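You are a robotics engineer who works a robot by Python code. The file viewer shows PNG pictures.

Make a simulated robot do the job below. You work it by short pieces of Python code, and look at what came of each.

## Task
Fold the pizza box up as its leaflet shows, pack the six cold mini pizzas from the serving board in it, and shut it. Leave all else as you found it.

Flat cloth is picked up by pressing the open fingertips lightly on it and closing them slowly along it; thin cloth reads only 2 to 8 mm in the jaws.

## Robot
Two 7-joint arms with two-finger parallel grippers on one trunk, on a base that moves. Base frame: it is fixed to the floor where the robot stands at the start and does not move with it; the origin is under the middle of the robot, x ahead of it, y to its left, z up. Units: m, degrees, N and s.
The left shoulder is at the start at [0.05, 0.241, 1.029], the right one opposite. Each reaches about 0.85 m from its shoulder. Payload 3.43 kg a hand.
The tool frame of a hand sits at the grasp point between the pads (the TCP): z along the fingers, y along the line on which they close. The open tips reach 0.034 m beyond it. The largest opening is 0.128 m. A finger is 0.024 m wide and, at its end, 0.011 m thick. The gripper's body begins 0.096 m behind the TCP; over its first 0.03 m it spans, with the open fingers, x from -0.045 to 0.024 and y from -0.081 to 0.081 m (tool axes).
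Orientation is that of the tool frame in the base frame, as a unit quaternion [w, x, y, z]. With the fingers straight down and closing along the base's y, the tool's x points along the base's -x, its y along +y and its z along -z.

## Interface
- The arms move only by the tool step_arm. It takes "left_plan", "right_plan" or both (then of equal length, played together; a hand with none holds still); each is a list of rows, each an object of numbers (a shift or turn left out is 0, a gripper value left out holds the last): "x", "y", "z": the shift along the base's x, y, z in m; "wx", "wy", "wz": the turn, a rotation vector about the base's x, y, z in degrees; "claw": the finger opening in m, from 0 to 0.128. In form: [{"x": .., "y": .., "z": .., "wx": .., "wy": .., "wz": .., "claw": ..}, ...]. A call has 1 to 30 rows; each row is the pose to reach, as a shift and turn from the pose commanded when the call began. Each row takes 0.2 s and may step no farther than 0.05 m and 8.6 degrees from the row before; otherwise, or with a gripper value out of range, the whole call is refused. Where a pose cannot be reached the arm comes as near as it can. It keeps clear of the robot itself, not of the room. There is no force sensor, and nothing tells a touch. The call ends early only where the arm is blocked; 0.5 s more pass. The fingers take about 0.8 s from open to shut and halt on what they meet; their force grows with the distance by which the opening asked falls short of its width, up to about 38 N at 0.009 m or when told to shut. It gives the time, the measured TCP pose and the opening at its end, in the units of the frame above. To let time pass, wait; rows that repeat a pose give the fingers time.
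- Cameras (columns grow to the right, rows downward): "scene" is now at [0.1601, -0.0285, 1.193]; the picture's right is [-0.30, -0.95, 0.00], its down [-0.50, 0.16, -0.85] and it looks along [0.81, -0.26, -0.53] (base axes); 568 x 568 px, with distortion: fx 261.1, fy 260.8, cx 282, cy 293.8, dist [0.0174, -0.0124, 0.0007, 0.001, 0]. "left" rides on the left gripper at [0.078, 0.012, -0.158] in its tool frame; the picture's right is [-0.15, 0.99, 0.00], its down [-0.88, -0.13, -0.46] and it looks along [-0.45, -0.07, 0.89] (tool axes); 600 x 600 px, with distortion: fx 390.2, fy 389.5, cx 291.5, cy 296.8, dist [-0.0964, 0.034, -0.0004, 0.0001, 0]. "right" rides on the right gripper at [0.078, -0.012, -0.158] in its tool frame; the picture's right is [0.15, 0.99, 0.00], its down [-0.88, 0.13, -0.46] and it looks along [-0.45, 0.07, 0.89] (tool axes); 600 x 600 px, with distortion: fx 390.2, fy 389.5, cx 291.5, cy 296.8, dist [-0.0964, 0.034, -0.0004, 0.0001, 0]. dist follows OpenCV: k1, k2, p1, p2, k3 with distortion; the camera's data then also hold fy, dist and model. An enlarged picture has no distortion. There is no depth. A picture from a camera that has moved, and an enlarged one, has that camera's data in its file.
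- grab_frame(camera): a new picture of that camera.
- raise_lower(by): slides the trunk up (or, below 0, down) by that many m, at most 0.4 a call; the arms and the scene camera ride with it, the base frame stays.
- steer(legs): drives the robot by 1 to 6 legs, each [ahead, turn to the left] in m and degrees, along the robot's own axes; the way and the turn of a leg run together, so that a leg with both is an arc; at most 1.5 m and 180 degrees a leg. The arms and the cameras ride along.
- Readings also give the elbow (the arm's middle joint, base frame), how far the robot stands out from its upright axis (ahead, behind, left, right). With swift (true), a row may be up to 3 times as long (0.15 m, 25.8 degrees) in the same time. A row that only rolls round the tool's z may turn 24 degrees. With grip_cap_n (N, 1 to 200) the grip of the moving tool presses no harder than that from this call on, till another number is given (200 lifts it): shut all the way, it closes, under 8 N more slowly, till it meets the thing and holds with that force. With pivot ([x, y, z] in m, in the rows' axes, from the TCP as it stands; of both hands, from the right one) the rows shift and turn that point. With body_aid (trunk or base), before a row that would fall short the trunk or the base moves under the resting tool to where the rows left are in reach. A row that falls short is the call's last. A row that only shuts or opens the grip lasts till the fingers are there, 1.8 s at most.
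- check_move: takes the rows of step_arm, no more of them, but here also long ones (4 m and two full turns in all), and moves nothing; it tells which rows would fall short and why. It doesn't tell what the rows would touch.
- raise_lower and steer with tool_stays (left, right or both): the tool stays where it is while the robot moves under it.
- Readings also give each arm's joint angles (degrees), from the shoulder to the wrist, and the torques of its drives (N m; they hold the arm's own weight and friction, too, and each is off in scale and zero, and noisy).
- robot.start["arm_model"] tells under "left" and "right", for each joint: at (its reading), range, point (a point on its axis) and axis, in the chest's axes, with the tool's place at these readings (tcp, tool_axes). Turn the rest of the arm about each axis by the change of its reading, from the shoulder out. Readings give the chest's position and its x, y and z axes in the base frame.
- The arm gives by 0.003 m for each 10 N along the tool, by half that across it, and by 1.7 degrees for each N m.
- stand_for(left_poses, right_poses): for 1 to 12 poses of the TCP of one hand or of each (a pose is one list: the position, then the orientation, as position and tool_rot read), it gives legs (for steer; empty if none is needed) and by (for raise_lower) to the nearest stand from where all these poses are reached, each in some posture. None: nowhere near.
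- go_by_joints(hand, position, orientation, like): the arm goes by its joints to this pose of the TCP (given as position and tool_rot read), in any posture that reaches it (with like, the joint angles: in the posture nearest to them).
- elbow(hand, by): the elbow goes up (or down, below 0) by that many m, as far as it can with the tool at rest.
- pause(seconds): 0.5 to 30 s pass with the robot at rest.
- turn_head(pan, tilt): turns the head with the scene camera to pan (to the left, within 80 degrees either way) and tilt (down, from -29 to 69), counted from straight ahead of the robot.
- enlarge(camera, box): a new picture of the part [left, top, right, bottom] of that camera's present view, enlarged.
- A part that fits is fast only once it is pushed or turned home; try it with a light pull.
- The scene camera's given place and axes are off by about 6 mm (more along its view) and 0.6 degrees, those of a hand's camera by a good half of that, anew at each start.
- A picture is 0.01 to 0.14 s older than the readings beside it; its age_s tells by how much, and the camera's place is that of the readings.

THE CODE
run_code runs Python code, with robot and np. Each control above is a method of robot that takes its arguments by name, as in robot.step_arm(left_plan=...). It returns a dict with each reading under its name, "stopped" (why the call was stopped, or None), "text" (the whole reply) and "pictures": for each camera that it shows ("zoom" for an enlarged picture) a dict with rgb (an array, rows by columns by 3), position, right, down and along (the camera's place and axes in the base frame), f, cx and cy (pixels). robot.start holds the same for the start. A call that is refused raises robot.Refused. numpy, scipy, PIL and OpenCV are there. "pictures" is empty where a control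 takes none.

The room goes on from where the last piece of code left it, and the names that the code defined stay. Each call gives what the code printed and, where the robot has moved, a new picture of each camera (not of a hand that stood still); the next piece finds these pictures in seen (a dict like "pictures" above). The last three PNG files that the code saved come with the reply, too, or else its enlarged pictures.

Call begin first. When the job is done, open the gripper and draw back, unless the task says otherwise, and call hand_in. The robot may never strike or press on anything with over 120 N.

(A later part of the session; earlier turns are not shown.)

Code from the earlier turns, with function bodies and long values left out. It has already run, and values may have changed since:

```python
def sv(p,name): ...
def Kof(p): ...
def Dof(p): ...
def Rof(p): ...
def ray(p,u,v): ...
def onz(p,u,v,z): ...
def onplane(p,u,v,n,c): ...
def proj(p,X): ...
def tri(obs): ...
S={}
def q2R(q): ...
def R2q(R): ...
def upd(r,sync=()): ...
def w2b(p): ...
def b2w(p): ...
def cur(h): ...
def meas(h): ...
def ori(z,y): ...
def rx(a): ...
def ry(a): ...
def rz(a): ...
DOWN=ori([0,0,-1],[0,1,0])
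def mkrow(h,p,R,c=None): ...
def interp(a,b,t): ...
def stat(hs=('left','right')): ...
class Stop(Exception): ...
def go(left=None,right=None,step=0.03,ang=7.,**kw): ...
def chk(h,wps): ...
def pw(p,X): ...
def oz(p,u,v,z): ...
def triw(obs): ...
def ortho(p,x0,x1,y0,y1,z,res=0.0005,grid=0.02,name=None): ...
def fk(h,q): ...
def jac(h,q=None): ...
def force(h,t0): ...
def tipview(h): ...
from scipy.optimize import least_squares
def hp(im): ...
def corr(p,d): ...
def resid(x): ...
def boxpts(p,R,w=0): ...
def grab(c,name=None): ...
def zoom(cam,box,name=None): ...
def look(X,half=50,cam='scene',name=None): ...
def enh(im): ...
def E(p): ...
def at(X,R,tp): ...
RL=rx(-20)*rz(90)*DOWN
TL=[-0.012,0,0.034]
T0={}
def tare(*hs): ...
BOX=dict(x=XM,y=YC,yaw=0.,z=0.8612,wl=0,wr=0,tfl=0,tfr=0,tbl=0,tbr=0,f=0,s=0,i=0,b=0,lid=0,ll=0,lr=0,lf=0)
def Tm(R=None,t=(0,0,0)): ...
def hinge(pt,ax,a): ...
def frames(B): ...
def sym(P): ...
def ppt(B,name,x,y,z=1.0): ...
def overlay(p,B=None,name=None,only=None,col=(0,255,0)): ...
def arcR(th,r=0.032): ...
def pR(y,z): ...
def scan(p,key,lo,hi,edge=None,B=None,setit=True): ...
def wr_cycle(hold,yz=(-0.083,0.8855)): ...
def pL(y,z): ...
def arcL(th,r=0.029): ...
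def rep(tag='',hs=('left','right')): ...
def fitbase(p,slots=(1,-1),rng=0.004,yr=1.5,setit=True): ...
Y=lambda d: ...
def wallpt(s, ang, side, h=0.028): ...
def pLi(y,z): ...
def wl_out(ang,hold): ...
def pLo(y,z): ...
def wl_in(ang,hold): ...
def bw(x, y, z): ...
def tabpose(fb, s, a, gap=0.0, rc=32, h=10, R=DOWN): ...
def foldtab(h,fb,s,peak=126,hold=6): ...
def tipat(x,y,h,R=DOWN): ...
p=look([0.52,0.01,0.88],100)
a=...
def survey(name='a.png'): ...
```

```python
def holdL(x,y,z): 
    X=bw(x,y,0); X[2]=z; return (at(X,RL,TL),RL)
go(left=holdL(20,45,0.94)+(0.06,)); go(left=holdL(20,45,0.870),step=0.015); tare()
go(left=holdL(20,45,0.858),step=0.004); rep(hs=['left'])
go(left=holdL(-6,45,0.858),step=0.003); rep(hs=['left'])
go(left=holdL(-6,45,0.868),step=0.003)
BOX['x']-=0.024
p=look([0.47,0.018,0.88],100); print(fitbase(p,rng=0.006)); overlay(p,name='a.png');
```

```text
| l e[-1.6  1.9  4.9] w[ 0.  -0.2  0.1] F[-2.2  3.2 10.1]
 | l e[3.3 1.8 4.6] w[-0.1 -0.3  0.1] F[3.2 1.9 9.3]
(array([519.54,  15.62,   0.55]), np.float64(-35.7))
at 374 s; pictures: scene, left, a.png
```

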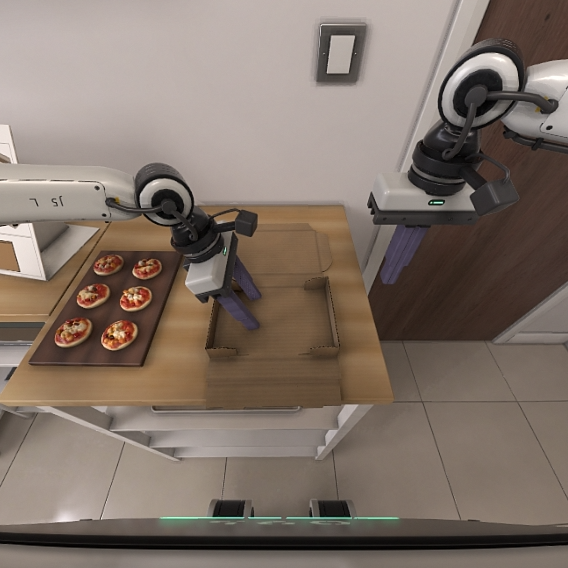

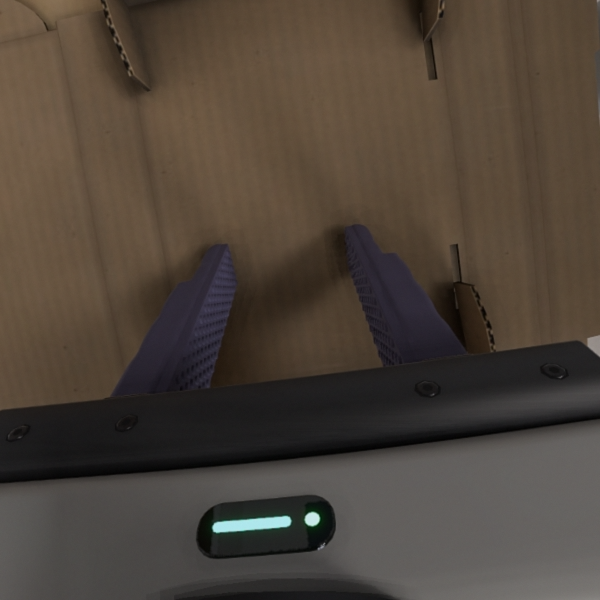

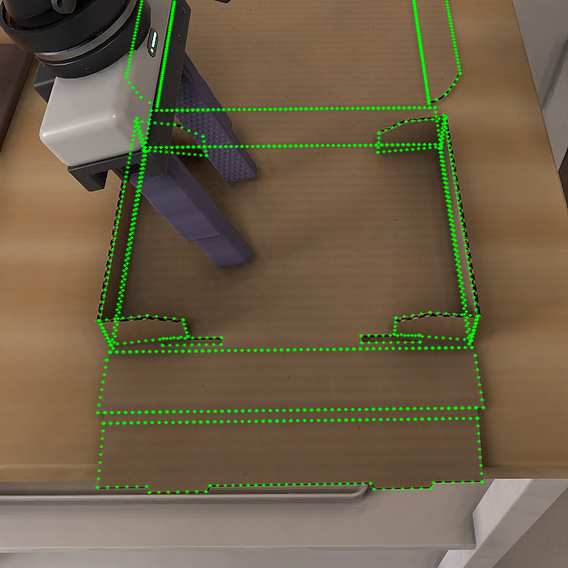

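```python
go(right=([0.45,-0.20,1.0],rz(-90)*DOWN,0.06),ang=8)
go(right=[([0.42,-0.20,1.0],rz(-180)*DOWN),([0.40,-0.15,1.0],rz(-270)*DOWN)],ang=8); stat(['right'])
wF=0.06
def pF(x,h,pitch=10,y=-15,w=None):
    R=rz(BOX['yaw'])*ry(-pitch)*rz(90)*DOWN; return (at(bw(x,y,h),R,[0,(wF if w is None else w)/2,0.034]),R)
print(chk('right',[pF(-172,40),pF(-172,-7),pF(-140,50),pF(-85,70),pF(-50,40,0)]))
go(right=pF(-172,40)); stat(['right'])
```

```text
right p [ 0.4005 -0.1502  1.0017] err mm [ 0.5 -0.2  1.7] rot err [ 0.2  0.2 -0.3] z [-0.  0. -1.] y [-1.  0.  0.] w 0.0601 q [119.6, 43.7, -107.6, 130.3, -71.2, 79.2, 171.9]
right hand would fall short: row 2, 3 (row 2: the arm would meet the robot's body; short by 0.049 m and 0.0 degrees; another posture of the arm reaches the last pose; with body_aid the robot looks for a place from which the rows are in reach)
right p [ 0.3715 -0.0025  0.9417] err mm [ 0.1 -1.7  1.8] rot err [ 0.3  0.3 -0.1] z [ 0.17  0.01 -0.99] y [-0.99 -0.01 -0.17] w 0.0601 q [156.0, -17.1, -132.2, 126.1, -37.8, 23.4, 173.6]
at 384 s; pictures: scene, right
```

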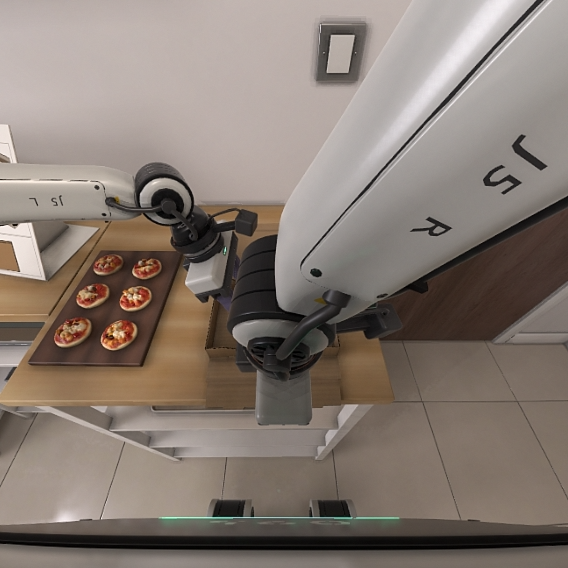

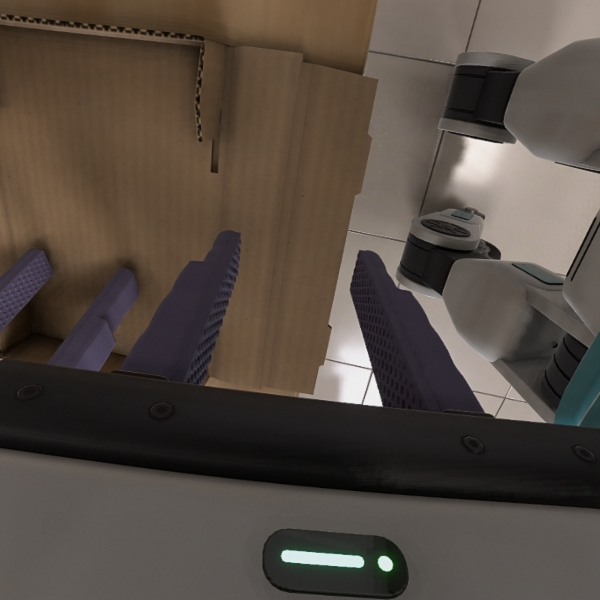

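```python
go(right=([0.42,-0.15,1.0],rz(-270)*DOWN))
go(right=[([0.42,-0.20,1.0],rz(-180)*DOWN),([0.42,-0.20,1.0],rz(-90)*DOWN)],ang=8); stat(['right'])
def pF(x,h,pitch=10,y=-22,w=None,roll=0):
    R=rz(BOX['yaw'])*rx(roll)*ry(-pitch)*rz(-90)*DOWN; return (at(bw(x,y,h),R,[0,-(wF if w is None else w)/2,0.034]),R)
print(chk('right',[pF(-172,40),pF(-172,-7),pF(-140,50),pF(-85,70),pF(-50,40,0)]))
```

```text
right p [ 0.4213 -0.2003  1.0007] err mm [ 1.3 -0.3  0.7] rot err [-0.3 -0.1  0.1] z [ 0.   -0.01 -1.  ] y [1. 0. 0.] w 0.0601 q [124.3, 52.2, -114.3, 128.8, -72.0, 80.6, -19.3]
every row is in reach
at 391 s; pictures: scene, right
```

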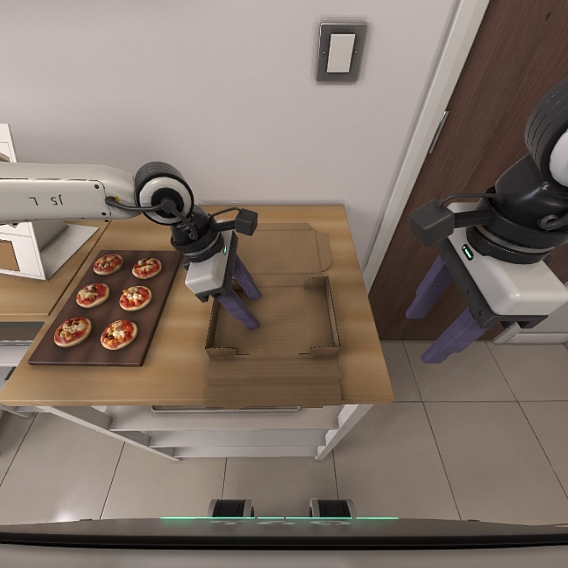

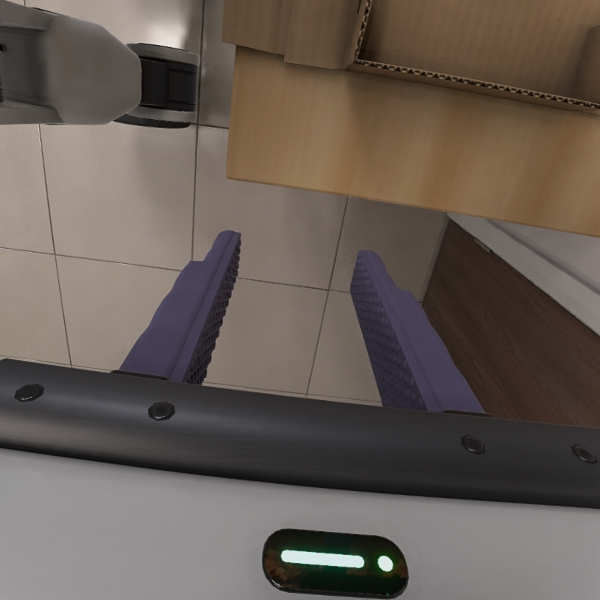

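```python
go(left=holdL(20,50,0.868)); tare('left')
go(left=holdL(20,50,0.850),step=0.004)
go(right=pF(-172,40)); go(right=pF(-172,-6),step=0.012); tare('right'); stat()
def arcF(th,r=77.0,dh=-6,pitch=10,roll=0):
    t=np.radians(th); return pF(-83.75-r*np.cos(t)+(-dh)*np.tan(np.radians(pitch)),r*np.sin(t)+dh,pitch,roll=roll)
go(right=arcF(0),step=0.003); rep(0)
for t in (6,12,18,24,30,38):
    go(right=arcF(t),step=0.004); rep(t)
    if force('right',T0['right'])[0]>-1.5: print('lost');break
BOX.update(f=28,s=8,i=8)
overlay(look([0.45,0.018,0.88],100),name='a.png');
```

```text
left p [0.5395 0.0671 0.8992] err mm [ 0.4  0.9 13.1] rot err [-0.1 -0.2  0.1] z [ 0.   -0.34 -0.94] y [-1. -0. -0.] w 0.0603 q [95.1, 34.5, -106.7, 99.6, -77.9, 57.9, -29.7]
right p [ 0.374  -0.0094  0.8959] err mm [ 2.6 -1.6  2. ] rot err [ 0.1 -0.5 -0.3] z [ 0.18  0.   -0.98] y [0.98 0.   0.18] w 0.0601 q [111.6, 5.6, -115.8, 126.7, -95.9, 63.4, 29.7]
0 | l e[ 0.7  2.1 12.1] w[-0.2 -0.   0.4] F[-2.9  6.3 26.3] | r e[-3.  -2.7  2.4] w[ 0.3  0.3 -0. ] F[-7.4 -0.1 -1. ]
6 | l e[ 0.8  2.  12.1] w[-0.2 -0.   0.4] F[-1.5  4.8 24.1] | r e[-2.5 -2.1  0.8] w[0.  0.5 0.3] F[-8.1 -0.2 -3.5]
12 | l e[ 0.9  2.  12.1] w[-0.2 -0.   0.4] F[-1.6  4.9 24.1] | r e[-2.2 -2.3  0.5] w[0.  0.5 0.3] F[-7.9 -1.2 -3.9]
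18 | l e[ 1.   2.  12.1] w[-0.2 -0.   0.4] F[-1.   4.4 23.7] | r e[-1.6 -2.5  0.7] w[-0.1  0.5  0.3] F[-8.9 -1.6 -2.5]
24 | l e[ 1.   1.9 12.1] w[-0.2 -0.   0.4] F[-0.9  4.2 23.2] | r e[-1.3 -1.8  0.3] w[-0.1  0.5  0.3] F[-8.3 -1.5 -3.1]
30 | l e[ 1.1  1.9 12.1] w[-0.2 -0.   0.4] F[-0.6  4.1 23.4] | r e[-2.7 -2.4  0.7] w[-0.1  0.5  0.3] F[-7.7 -1.5 -2.3]
38 | l e[ 1.1  1.9 12.1] w[-0.2 -0.   0.4] F[-0.8  4.3 23.5] | r e[-1.7 -2.   1.4] w[-0.1  0.5  0.3] F[-8.5 -2.2 -0.9]
at 403 s; pictures: scene, right, left, a.png
```

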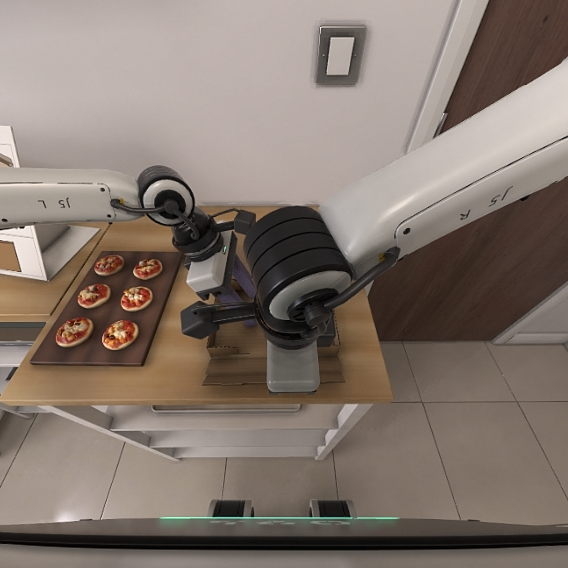

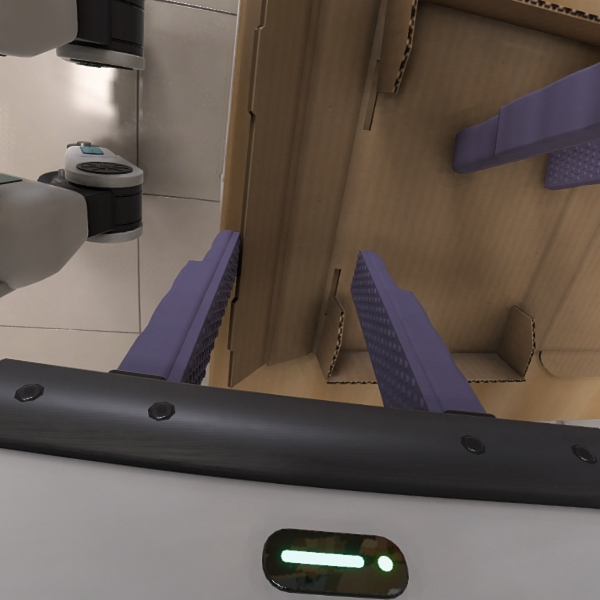

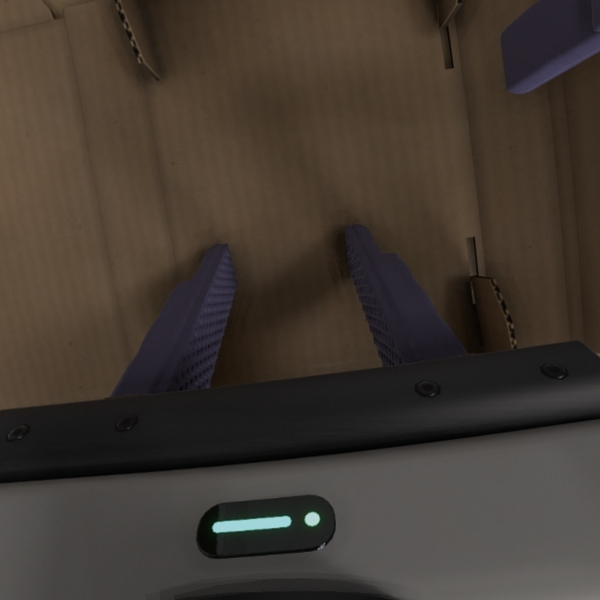

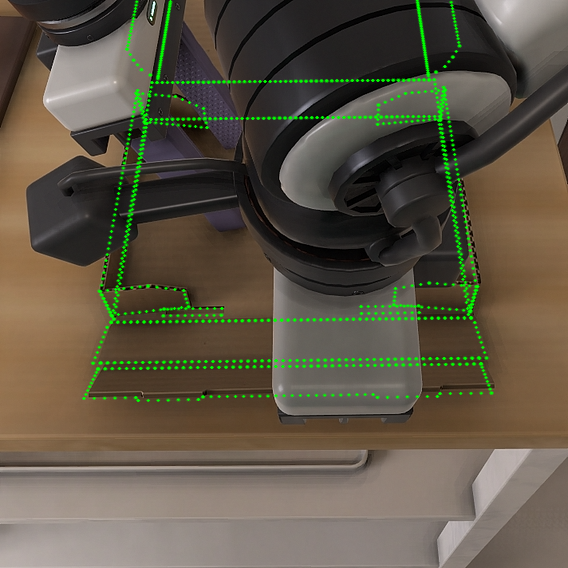

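```python
BOX['x']+=0.0007
for x,h,pt,ro in [(-137,48,9,2),(-130,55,8,4),(-121,61,7,6),(-112,65,6,8),(-102,68,5,10),(-92,69,4,12),(-84,69,3,12)]:
    go(right=pF(x,h,pt,roll=ro),step=0.004); rep((x,h))
BOX.update(f=85,s=6,i=6)
overlay(look([0.45,0.018,0.88],100),name='a.png');overlay(grab('right'),name='b.png');
```

```text
(-137, 48) | l e[ 1.2  1.9 12.1] w[-0.2 -0.   0.4] F[-1.1  5.1 24.1] | r e[-1.6 -2.4  1. ] w[-0.5  0.3  0.1] F[-8.3 -2.  -1.4]
(-130, 55) | l e[ 1.2  1.9 12.1] w[-0.2 -0.   0.4] F[-0.3  3.3 22.6] | r e[ 0.7 -1.4  2.4] w[-0.  -0.2  0. ] F[-5.  -0.7 -2.5]
(-121, 61) | l e[ 1.2  1.8 12.1] w[-0.3 -0.2  0.4] F[-0.3  3.4 22.9] | r e[-0.4 -0.7  2.2] w[ 0. -0. -0.] F[-4.2 -0.3 -0.6]
(-112, 65) | l e[ 1.6  0.5 12.7] w[-0.3 -0.2  0.4] F[-1.3  4.1 24. ] | r e[-0.4 -1.2  1.4] w[-0.2 -0.2  0.1] F[-3.9 -0.5 -3.8]
(-102, 68) | l e[ 1.6  0.5 12.7] w[-0.3 -0.2  0.4] F[-0.9  4.2 23.9] | r e[-0.4 -2.   0.6] w[ 0.3 -0.   0.2] F[-4.1 -1.7 -2.3]
(-92, 69) | l e[ 1.6  0.5 12.7] w[-0.3 -0.2  0.4] F[-0.3  3.6 23.1] | r e[-0.8 -0.4  4.1] w[-0.4 -0.1 -0. ] F[-3.5 -1.6 -1.4]
(-84, 69) | l e[ 1.6  0.5 12.7] w[-0.3 -0.2  0.4] F[-0.5  3.8 23.6] | r e[-0.6 -0.4  2.8] w[-0.2 -0.1 -0.1] F[-3.  -2.8 -1.4]
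at 410 s; pictures: scene, right, a.png, b.png
```

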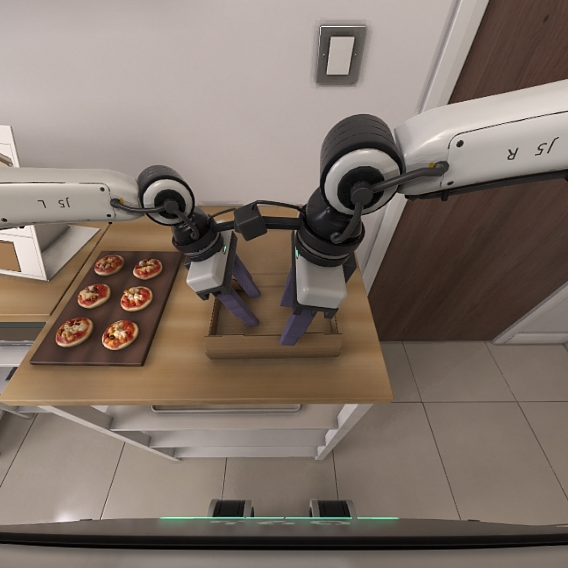

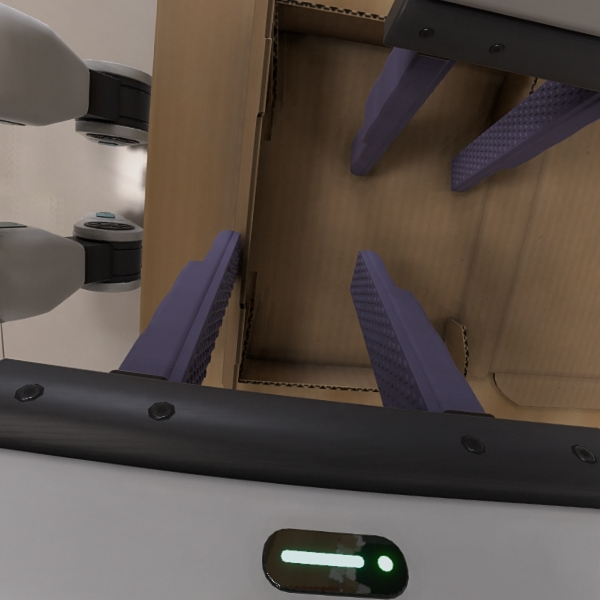

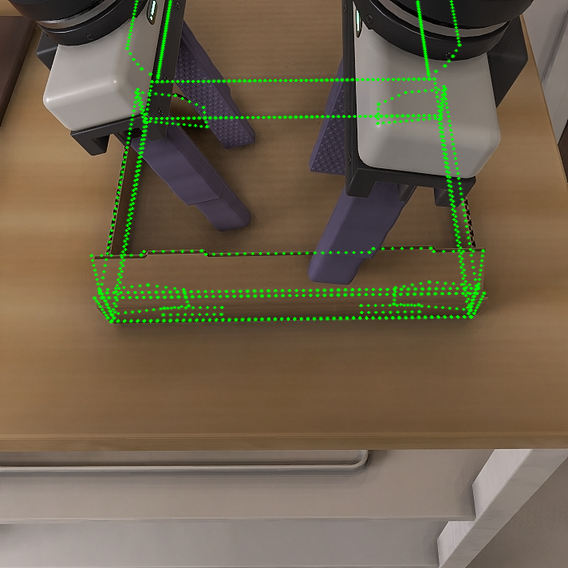

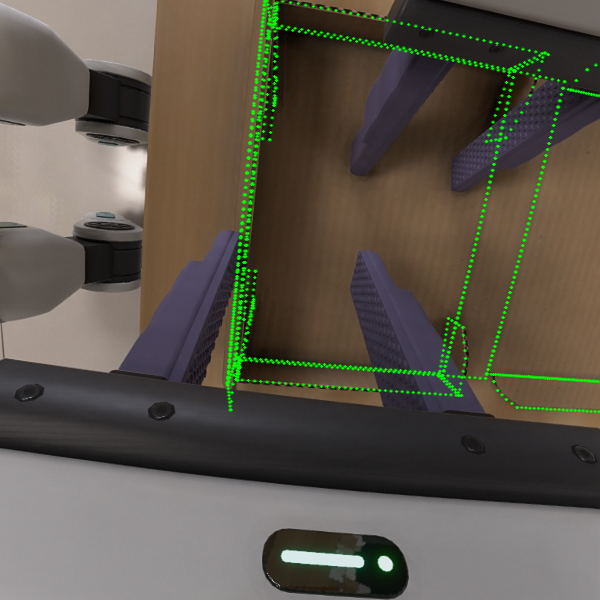

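```python
def pF2(x,h,pitch=4,y=-28,w=0.03,roll=16):
    R=rz(BOX['yaw'])*rx(roll)*ry(-pitch)*rz(-90)*DOWN; return (at(bw(x,y,h),R,[-0.011,-w/2,0.034]),R,w)
go(right=[pF2(-86,68,w=0.05),pF2(-86,68,w=0.04),pF2(-86,68,w=0.03),pF2(-86,68,w=0.03)],step=0.004); rep(hs=['right'])
def arcS(a,r=31):
    t=np.radians(a); return pF2(-83.3+r*np.sin(t)-1.0*np.cos(t),38.5+r*np.cos(t)+1.0*np.sin(t))
for a in (10,20,30,42,54,66,78,90):
    go(right=arcS(a),step=0.004); rep(a)
    if np.linalg.norm(force('right',T0['right']))>25: break
BOX.update(f=91,s=75,i=15)
overlay(look([0.45,0.06,0.88],60),name='a.png');look(bw(-70,-100,30),90,'right','b.png');
```

```text
| r e[ 0.8 -0.8  2. ] w[-0.2 -0.3 -0. ] F[-2.2 -1.2 -3.2]
10 | l e[ 1.6  0.4 12.7] w[-0.3 -0.2  0.4] F[-0.9  3.5 23.7] | r e[1.3 0.1 2.2] w[-0.2 -0.2 -0. ] F[-2.5 -2.7 -4.1]
20 | l e[ 1.6  0.4 12.7] w[-0.3 -0.2  0.4] F[-1.   4.4 24.3] | r e[-0.1  0.   2.2] w[-0.3 -0.2  0.1] F[-3.7 -3.2 -3.4]
30 | l e[ 1.7  0.4 12.7] w[-0.3 -0.2  0.4] F[-0.9  4.1 24.1] | r e[-0.2 -1.   3.7] w[-0.3 -0.1  0. ] F[-5.3 -3.  -1.9]
42 | l e[ 1.7  0.4 12.7] w[-0.3 -0.3  0.4] F[-0.3  3.7 23.4] | r e[ 0.8 -1.1  2.6] w[-0.2  0.1  0. ] F[-5.7 -3.2 -0.3]
54 | l e[ 1.7  0.3 12.7] w[-0.3 -0.3  0.4] F[-0.7  4.3 24. ] | r e[ 1.2 -1.9  4.1] w[-0.2  0.   0.1] F[-4.7 -3.2  0.6]
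66 | l e[ 1.7  0.3 12.7] w[-0.3 -0.3  0.4] F[-0.3  3.9 23.6] | r e[ 1.4 -0.6  4. ] w[-0.4 -0.1  0.1] F[-4.6 -3.6  2.2]
78 | l e[ 1.7  0.3 12.7] w[-0.3 -0.2  0.4] F[ 0.2  3.1 22.6] | r e[1.9 0.  4.8] w[-0.2 -0.4  0.1] F[-2.5 -3.7  2.1]
90 | l e[ 1.7  0.3 12.7] w[-0.3 -0.2  0.4] F[-0.4  3.8 23.5] | r e[ 2.6 -0.4  5.1] w[-0.2 -0.4  0.1] F[-1.3 -3.5  2.2]
at 418 s; pictures: scene, right, a.png, b.png
```

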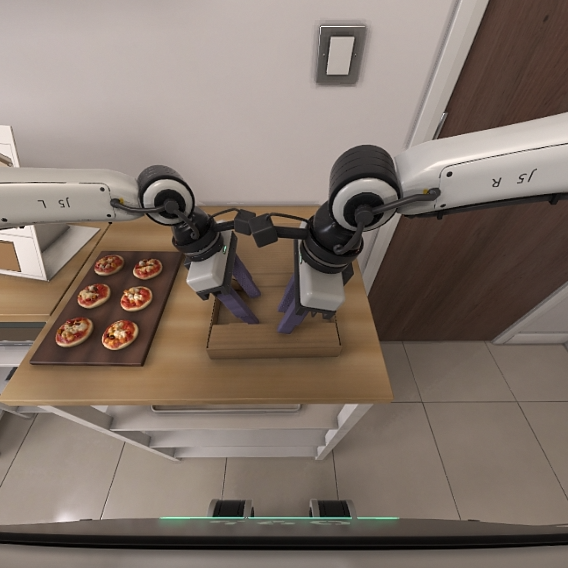

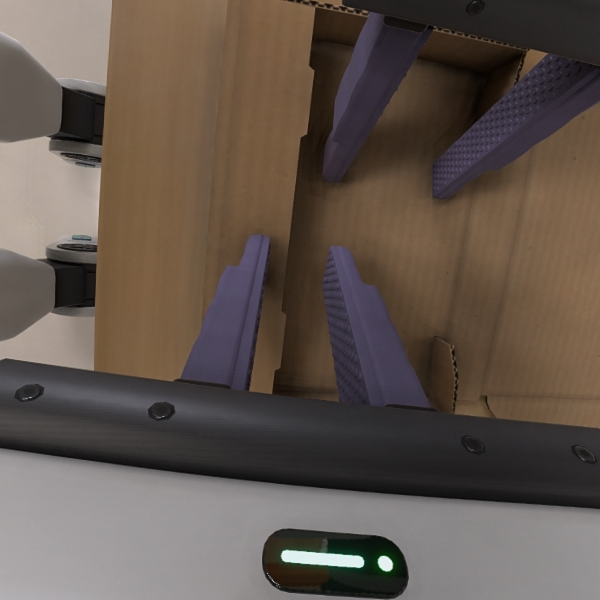

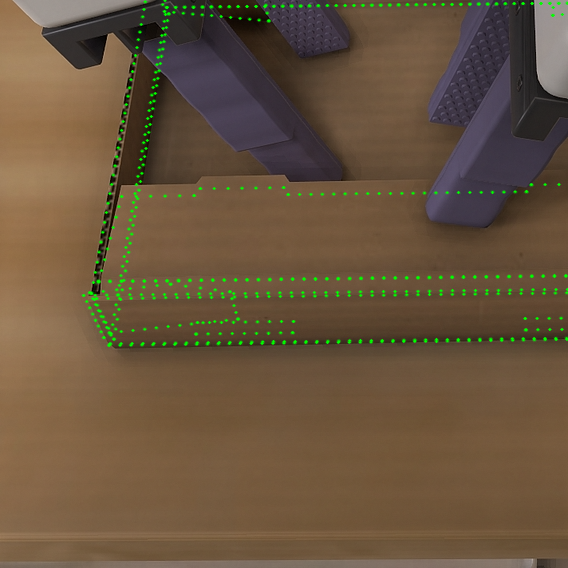

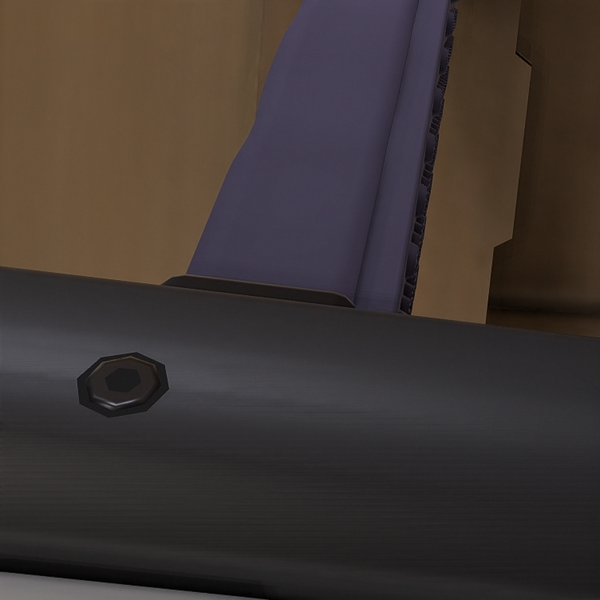

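```python
a=look(bw(-70,108,35),20); b=look(bw(-70,-108,35),20)
sv(enh(np.hstack([a['rgb'],b['rgb']])),'a.png')
BOX.update(f=91,s=45,i=35)
sv(np.hstack([overlay(E(a),only=['f','s','i','wl']),overlay(E(b),only=['f','s','i','wr'])]),'b.png')
sv(enh(look(bw(-70,100,35),70,'right')['rgb']),'c.png')
```

```text
at 418 s; pictures: a.png, b.png, c.png
```

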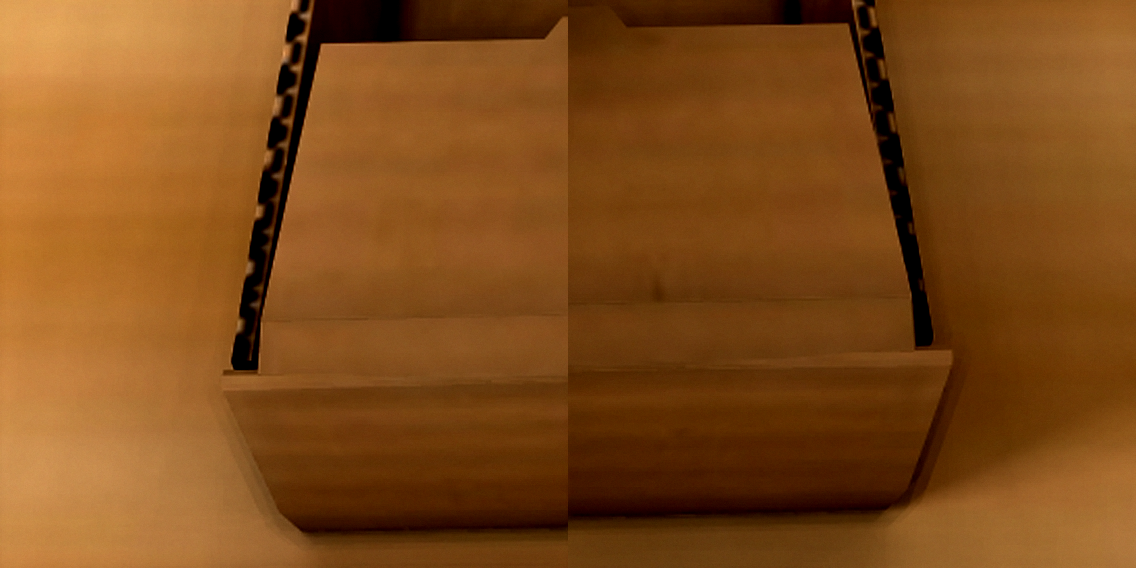

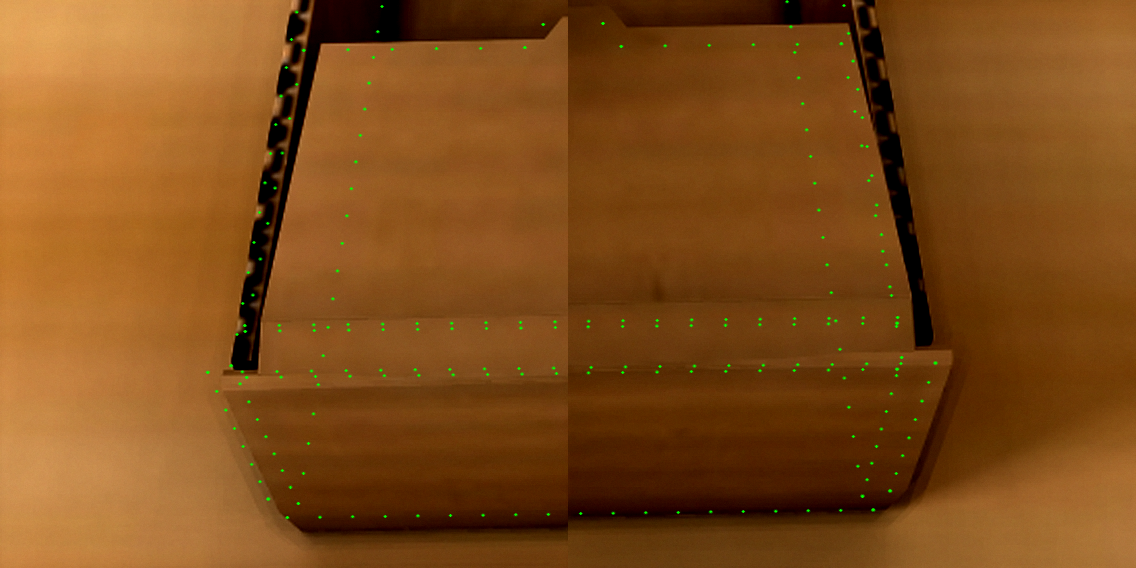

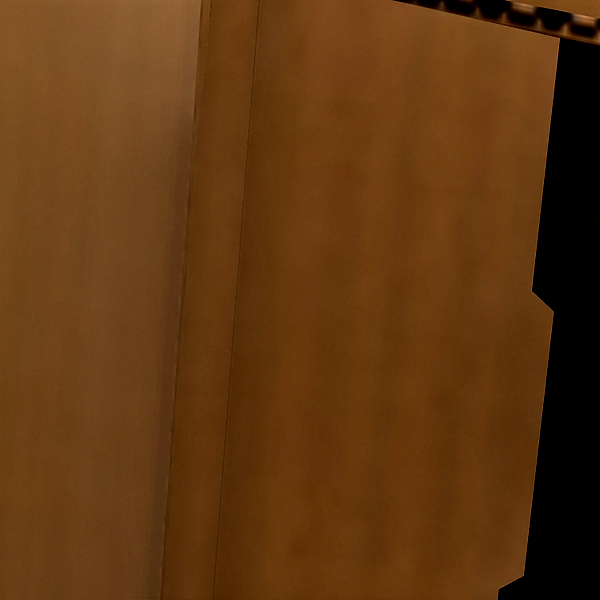

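```python
BOX['yaw']+=0.5; BOX['y']-=0.0012; BOX['x']+=0.0003
def pF3(x,h,pitch=4,y=-28,w=0.03,roll=16):
    R=rz(BOX['yaw'])*rx(roll)*ry(-pitch)*rz(-90)*DOWN; return (at(bw(x,y,h),R,[-0.011,-w/2-0.009,0.034]),R,w)
go(right=[pF2(-50,43),pF3(-52,44)],step=0.004); rep(hs=['right'])
def arcI(b,r=26):
    t=np.radians(b); return pF3(-77+r*np.cos(t)+1.0*np.sin(t),38.5-r*np.sin(t)+1.0*np.cos(t))
for b in (0,10,20,30,40,48):
    go(right=arcI(b),step=0.003); rep(b,['right'])
    if np.linalg.norm(force('right',T0['right']))>25: break
a=look(bw(-70,108,35),20); b=look(bw(-70,-108,35),20)
sv(enh(np.hstack([a['rgb'],b['rgb']])),'a.png')
```

```text
| r e[0.7 0.2 4.2] w[-0.2  0.1  0.2] F[-2.9 -1.1 -2.2]
0 | r e[ 3.2 -0.6  3.3] w[-0.  -0.2  0.1] F[-2.1 -0.8 -0.6]
10 | r e[ 2.4 -0.3  3.9] w[-0.  -0.1  0.1] F[-2.6 -1.5  0.3]
20 | r e[ 3.2 -1.6  5.2] w[-0.  -0.5  0. ] F[ 0.3 -0.2 -0.2]
30 | r e[ 3.  -0.6  5.7] w[ 0.1 -0.5  0.2] F[ 1.3 -0.7  1.3]
40 | r e[ 5.4 -1.2  5.2] w[-0.  -0.5  0.1] F[ 1.5 -2.8  1.2]
48 | r e[5.1 0.5 5. ] w[ 0.  -0.7  0.1] F[4.9 0.2 0.6]
at 424 s; pictures: scene, right, a.png
```

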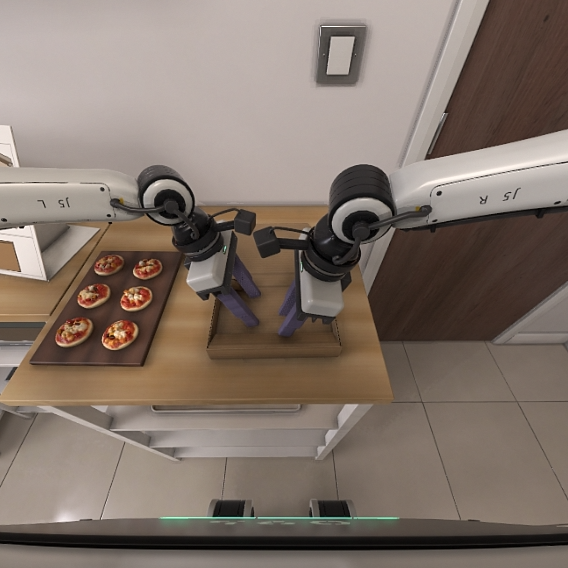

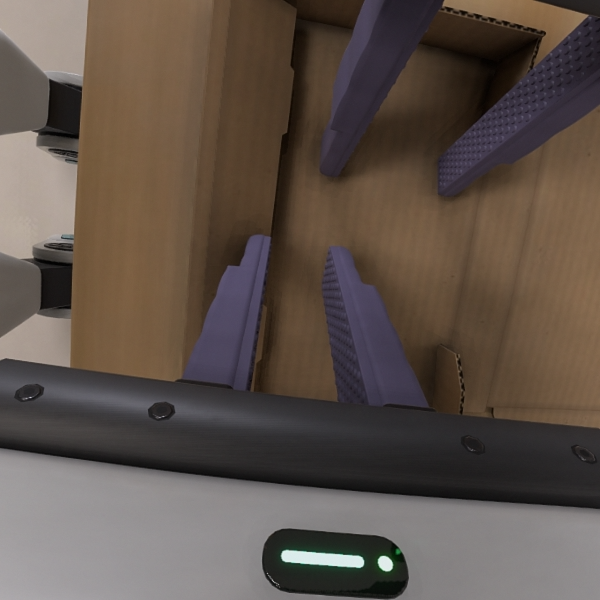

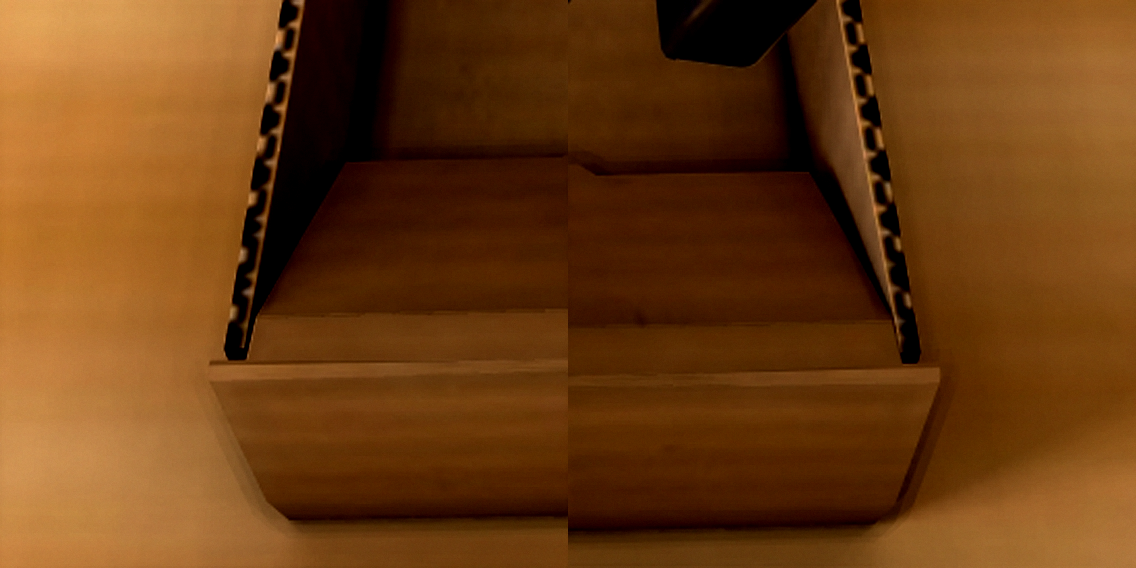

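```python
for b in (56,64,72):
    go(right=arcI(b),step=0.003); rep(b,['right'])
upd(robot.pause(seconds=6))
a=look(bw(-70,108,25),22); b=look(bw(-70,-108,25),22)
sv(enh(np.hstack([a['rgb'],b['rgb']])),'a.png')
sv(enh(look(bw(-70,65,10),90,'right')['rgb']),'b.png')
```

```text
56 | r e[ 6.  -0.   5.8] w[ 0.  -1.1 -0.2] F[ 7.4  0.9 -0.3]
64 | r e[ 6.4 -0.1  5.3] w[ 0.3 -1.3 -0.2] F[ 9.3  0.9 -0.2]
72 | r e[ 8.5 -1.1  4.9] w[ 0.3 -1.4 -0.2] F[ 9.8  1.2 -2. ]
at 432 s; pictures: scene, right, a.png, b.png
```

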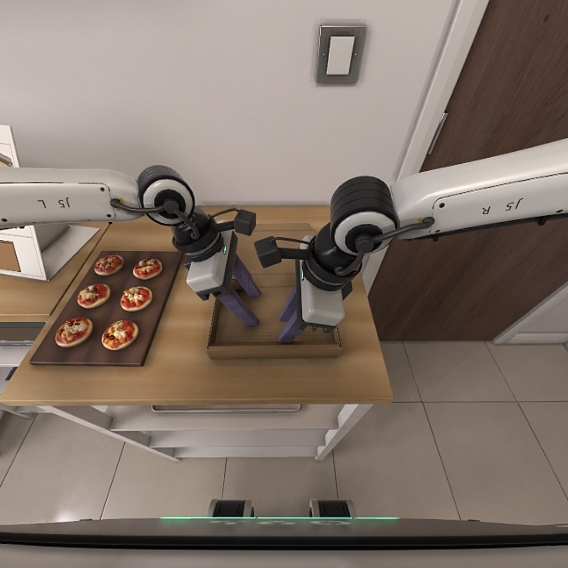

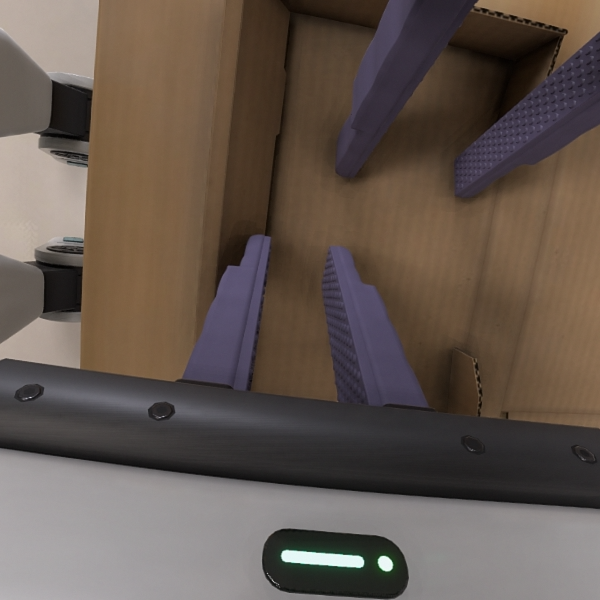

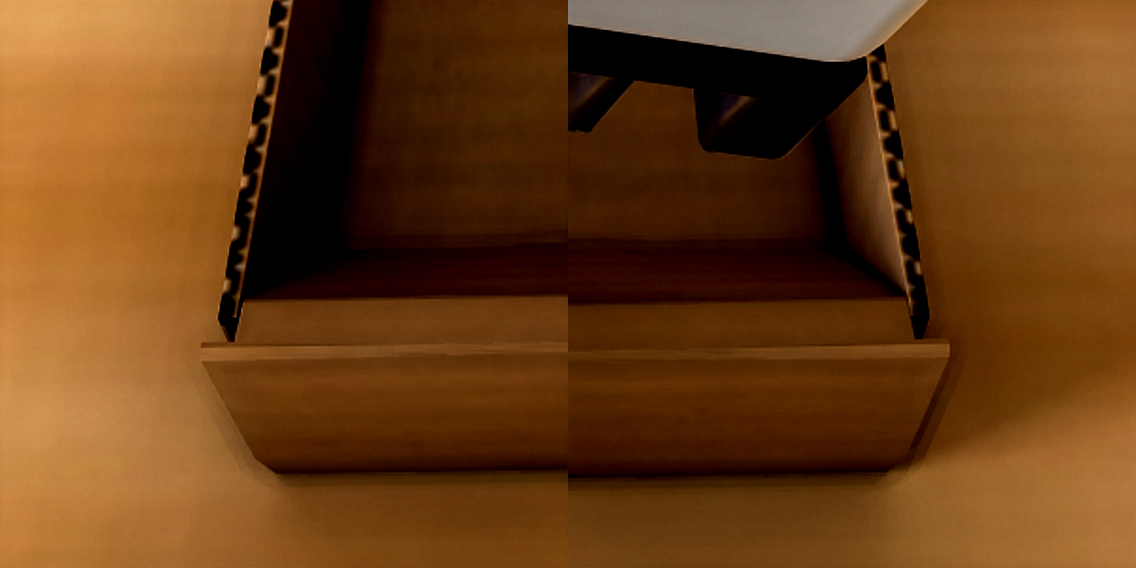

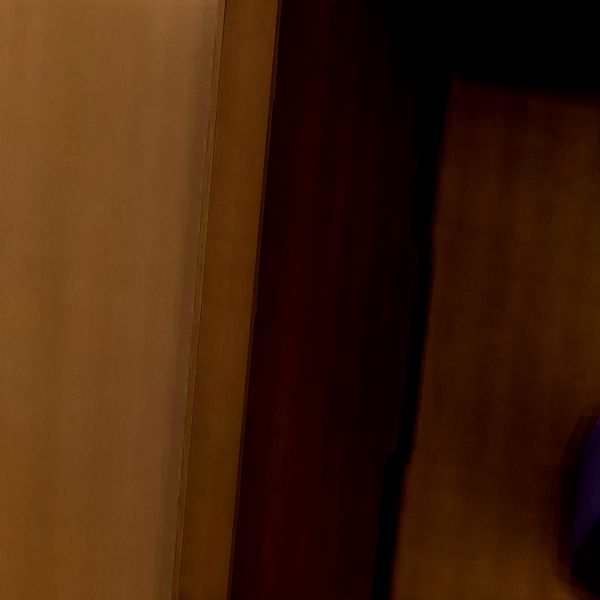

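```python
go(right=[arcI(b) for b in (55,40,20,0)]+[pF3(-52,60),pF3(-55,85)],step=0.005)
go(right=pF3(-55,100,y=-40))
a=look(bw(-70,108,25),26); b=look(bw(-70,-108,25),26)
sv(np.hstack([a['rgb'],b['rgb']]),'a.png')
rv=grab('right')
print(a['position'],a['f'],a['cx'],a['cy'])
```

```text
[0.7642 0.1157 1.3015] 2852.2 1047.6 -285.5
at 438 s; pictures: scene, right, a.png
```

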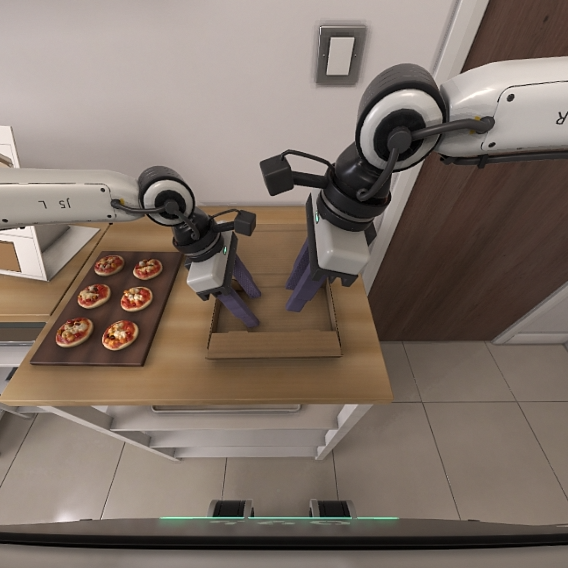

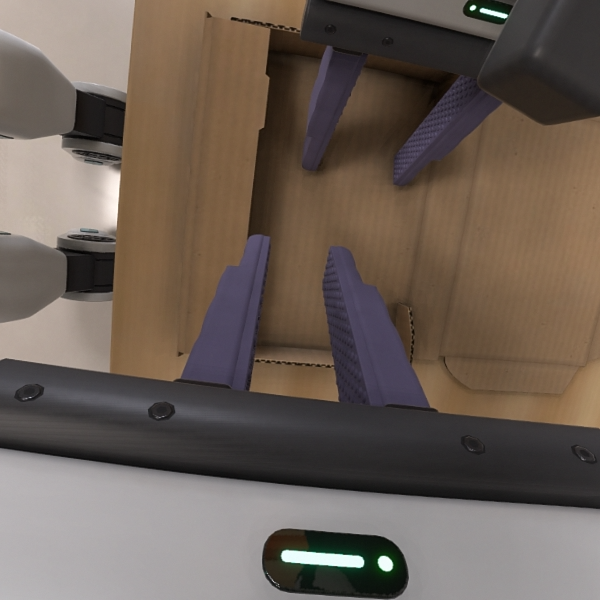

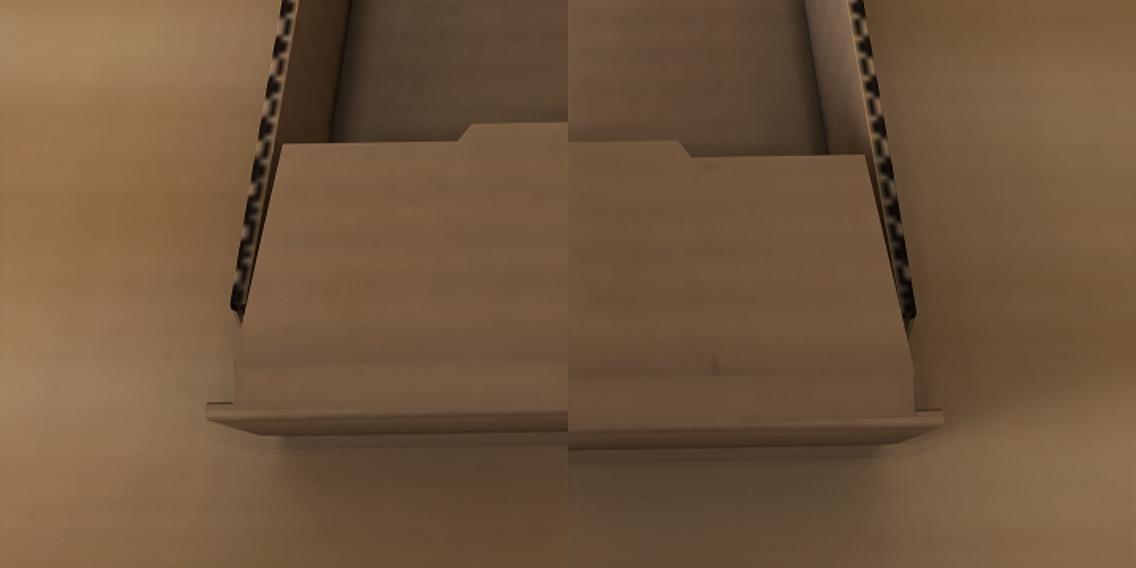

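```python
def fitpts(obs,keys,setit=True,prior=None):
    B=dict(BOX); x0=np.array([B.get(k,0.) for k in keys],float); sc=np.array([0.001 if k in 'xyz' else 1. for k in keys])
    def f(d):
        for k,v in zip(keys,x0+d*sc): B[k]=float(v)
        F=frames(B); r=[]
        for p,n,loc,uv in obs:
            X=(F[n]@np.array([*loc,1.]))[:3]/1000; dist=np.linalg.norm(w2b(X)-p['position'])
            r+=list((pw(p,X)[0]-uv)*dist/p['f']*1000)
        return np.r_[r,d*0.005]
    s=least_squares(f,np.zeros(len(keys))); f(s.x)
    if setit: BOX.update(B)
    print({k:round(B[k],4 if k in 'xyz' else 1) for k in keys},'res mm',np.round(s.fun[:-len(keys)],1))
    return B
BOX.update(f=70,s=80,i=30)
fitpts([(a,'i',(-164.5,107.8,-1),(283,144)),(a,'f',(-122.25,115,0),(206,410)),(a,'f',(-84.5,114,-1),(262,435)),(a,'s',(-128.55,110.5,-1),(235,365)),
 (b,'i',(-164.5,-107.8,-1),(296,155)),(b,'f',(-122.25,-115,0),(375,417)),(b,'f',(-84.5,-114,-1),(332,443)),(b,'s',(-128.55,-110.5,-1),(346,372)),
 (rv,'i',(-164.5,107.8,-1),(270,29)),(rv,'f',(-122.25,115,0),(208,12)),(rv,'f',(-122.25,-115,0),(178,355))],['x','y','yaw','f','s','i'])
for n,l in (('f',(-122.25,0,-1)),('i',(-128.55,0,-1)),('i',(-164.5,0,-1))): print(n,np.linalg.inv(frames(BOX)['base'])@frames(BOX)[n]@np.array([*l,1]))
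overlay(rv,name='b.png');
```

```text
{'x': 0.5207, 'y': 0.0139, 'yaw': 0.7, 'f': 71.3, 's': 70.0, 'i': 34.1} res mm [-0.1 -0.5 -0.1 -1.4  2.  -0.2 -0.4 -0.7 -0.2 -0.2 -0.5 -1.  -2.9  0.4
 -0.4 -0.1 -1.1  0.6 -1.6  0.6 -1.3  0.7]
f [-97.047    0.      36.1447   1.    ]
i [-91.265   -0.      41.4033   1.    ]
i [-55.431  -0.     44.289   1.   ]
at 438 s; pictures: b.png
```

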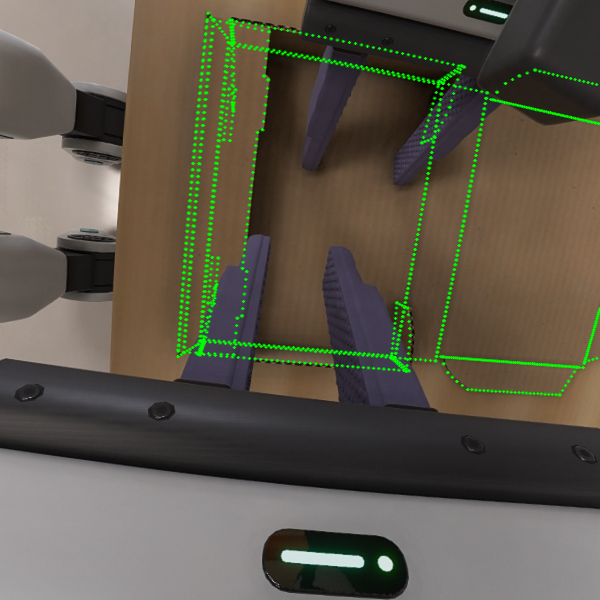

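```python
def pP(x,h,w,pitch=0,y=-12,roll=12):
    R=rz(BOX['yaw'])*rx(roll)*ry(-pitch)*rz(-90)*DOWN; return (at(bw(x,y,h),R,[0,-w/2,0.034]),R,w)
go(right=pP(-106,75,0.06,10)); go(right=pP(-104,31,0.06,10),step=0.008); tare('right')
go(right=pP(-88,31,0.06,10),step=0.004); rep(hs=['right'])
go(right=pP(-88,35,0.06,10),step=0.004)
go(right=[pP(-88,35,w,10) for w in (0.052,0.044,0.036,0.036)]); rep(hs=['right'])
print(b2w(S['right_position']),S['right_width'])
for h,w,pt in [(29,0.036,7),(22,0.032,4)]:
    go(right=pP(-87,h,w,pt),step=0.003); rep((h,w),['right'])
a=look(bw(-70,-20,25),45); sv(a,'a.png')
```

```text
| r e[-0.1 -0.6  2.4] w[ 0.1 -0.4 -0. ] F[-3.2  0.8  0.7]
 | r e[ 0.8 -2.4  0.7] w[-0.1 -0.5  0.1] F[-1.8  1.1 -2.7]
[ 0.4456 -0.0091  0.9327] 0.0357
(29, 0.036) | r e[ 0.5 -1.2  2.6] w[ 0.  -0.7  0.1] F[-2.3  1.1  1.3]
(22, 0.032) | r e[-0.2 -1.3 -0.2] w[ 0.1 -0.4 -0.2] F[-1.2  0.1 -3. ]
at 445 s; pictures: scene, right, a.png
```

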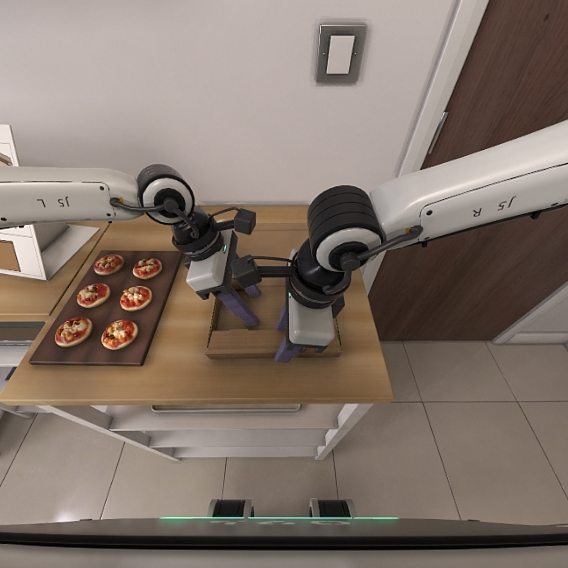

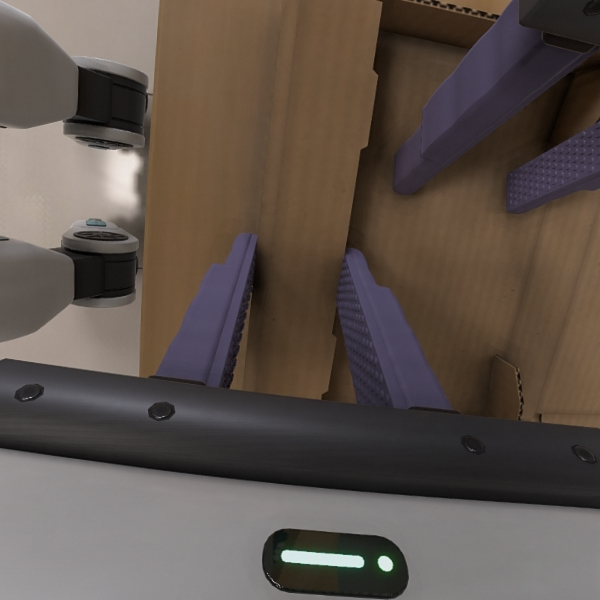

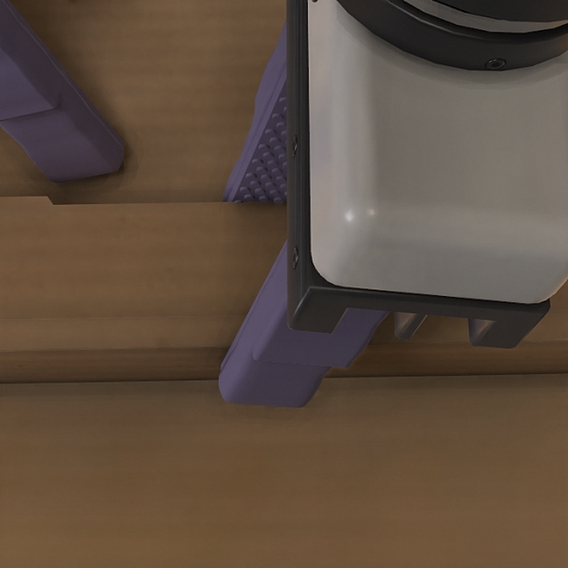

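```python
stat(); rep()
a=look(bw(-70,108,25),26); b=look(bw(-70,-108,25),26)
sv(np.hstack([overlay(a,only=['f','s','i','wl']),overlay(b,only=['f','s','i','wr'])]),'a.png')
rv=grab('right'); overlay(rv,name='b.png');
```

```text
left p [0.5404 0.0666 0.899 ] err mm [ 1.4  0.4 12.9] rot err [-0.4 -0.1  0.2] z [ 0.   -0.35 -0.94] y [-1. -0. -0.] w 0.0603 q [95.1, 34.5, -106.5, 99.4, -77.7, 57.8, -29.8]
right p [ 0.4473 -0.0076  0.9173] err mm [-0.2 -1.3 -0.2] rot err [ 0.1 -0.4 -0.2] z [ 0.08  0.21 -0.97] y [ 1.   -0.01  0.08] w 0.0422 q [107.7, 21.5, -112.9, 116.8, -86.9, 56.5, 2.5]
 | l e[ 1.4  0.4 12.9] w[-0.4 -0.1  0.2] F[-1.5  2.9 24.1] | r e[-0.2 -1.3 -0.2] w[ 0.1 -0.4 -0.2] F[-1.2  0.1 -3. ]
at 445 s; pictures: a.png, b.png
```

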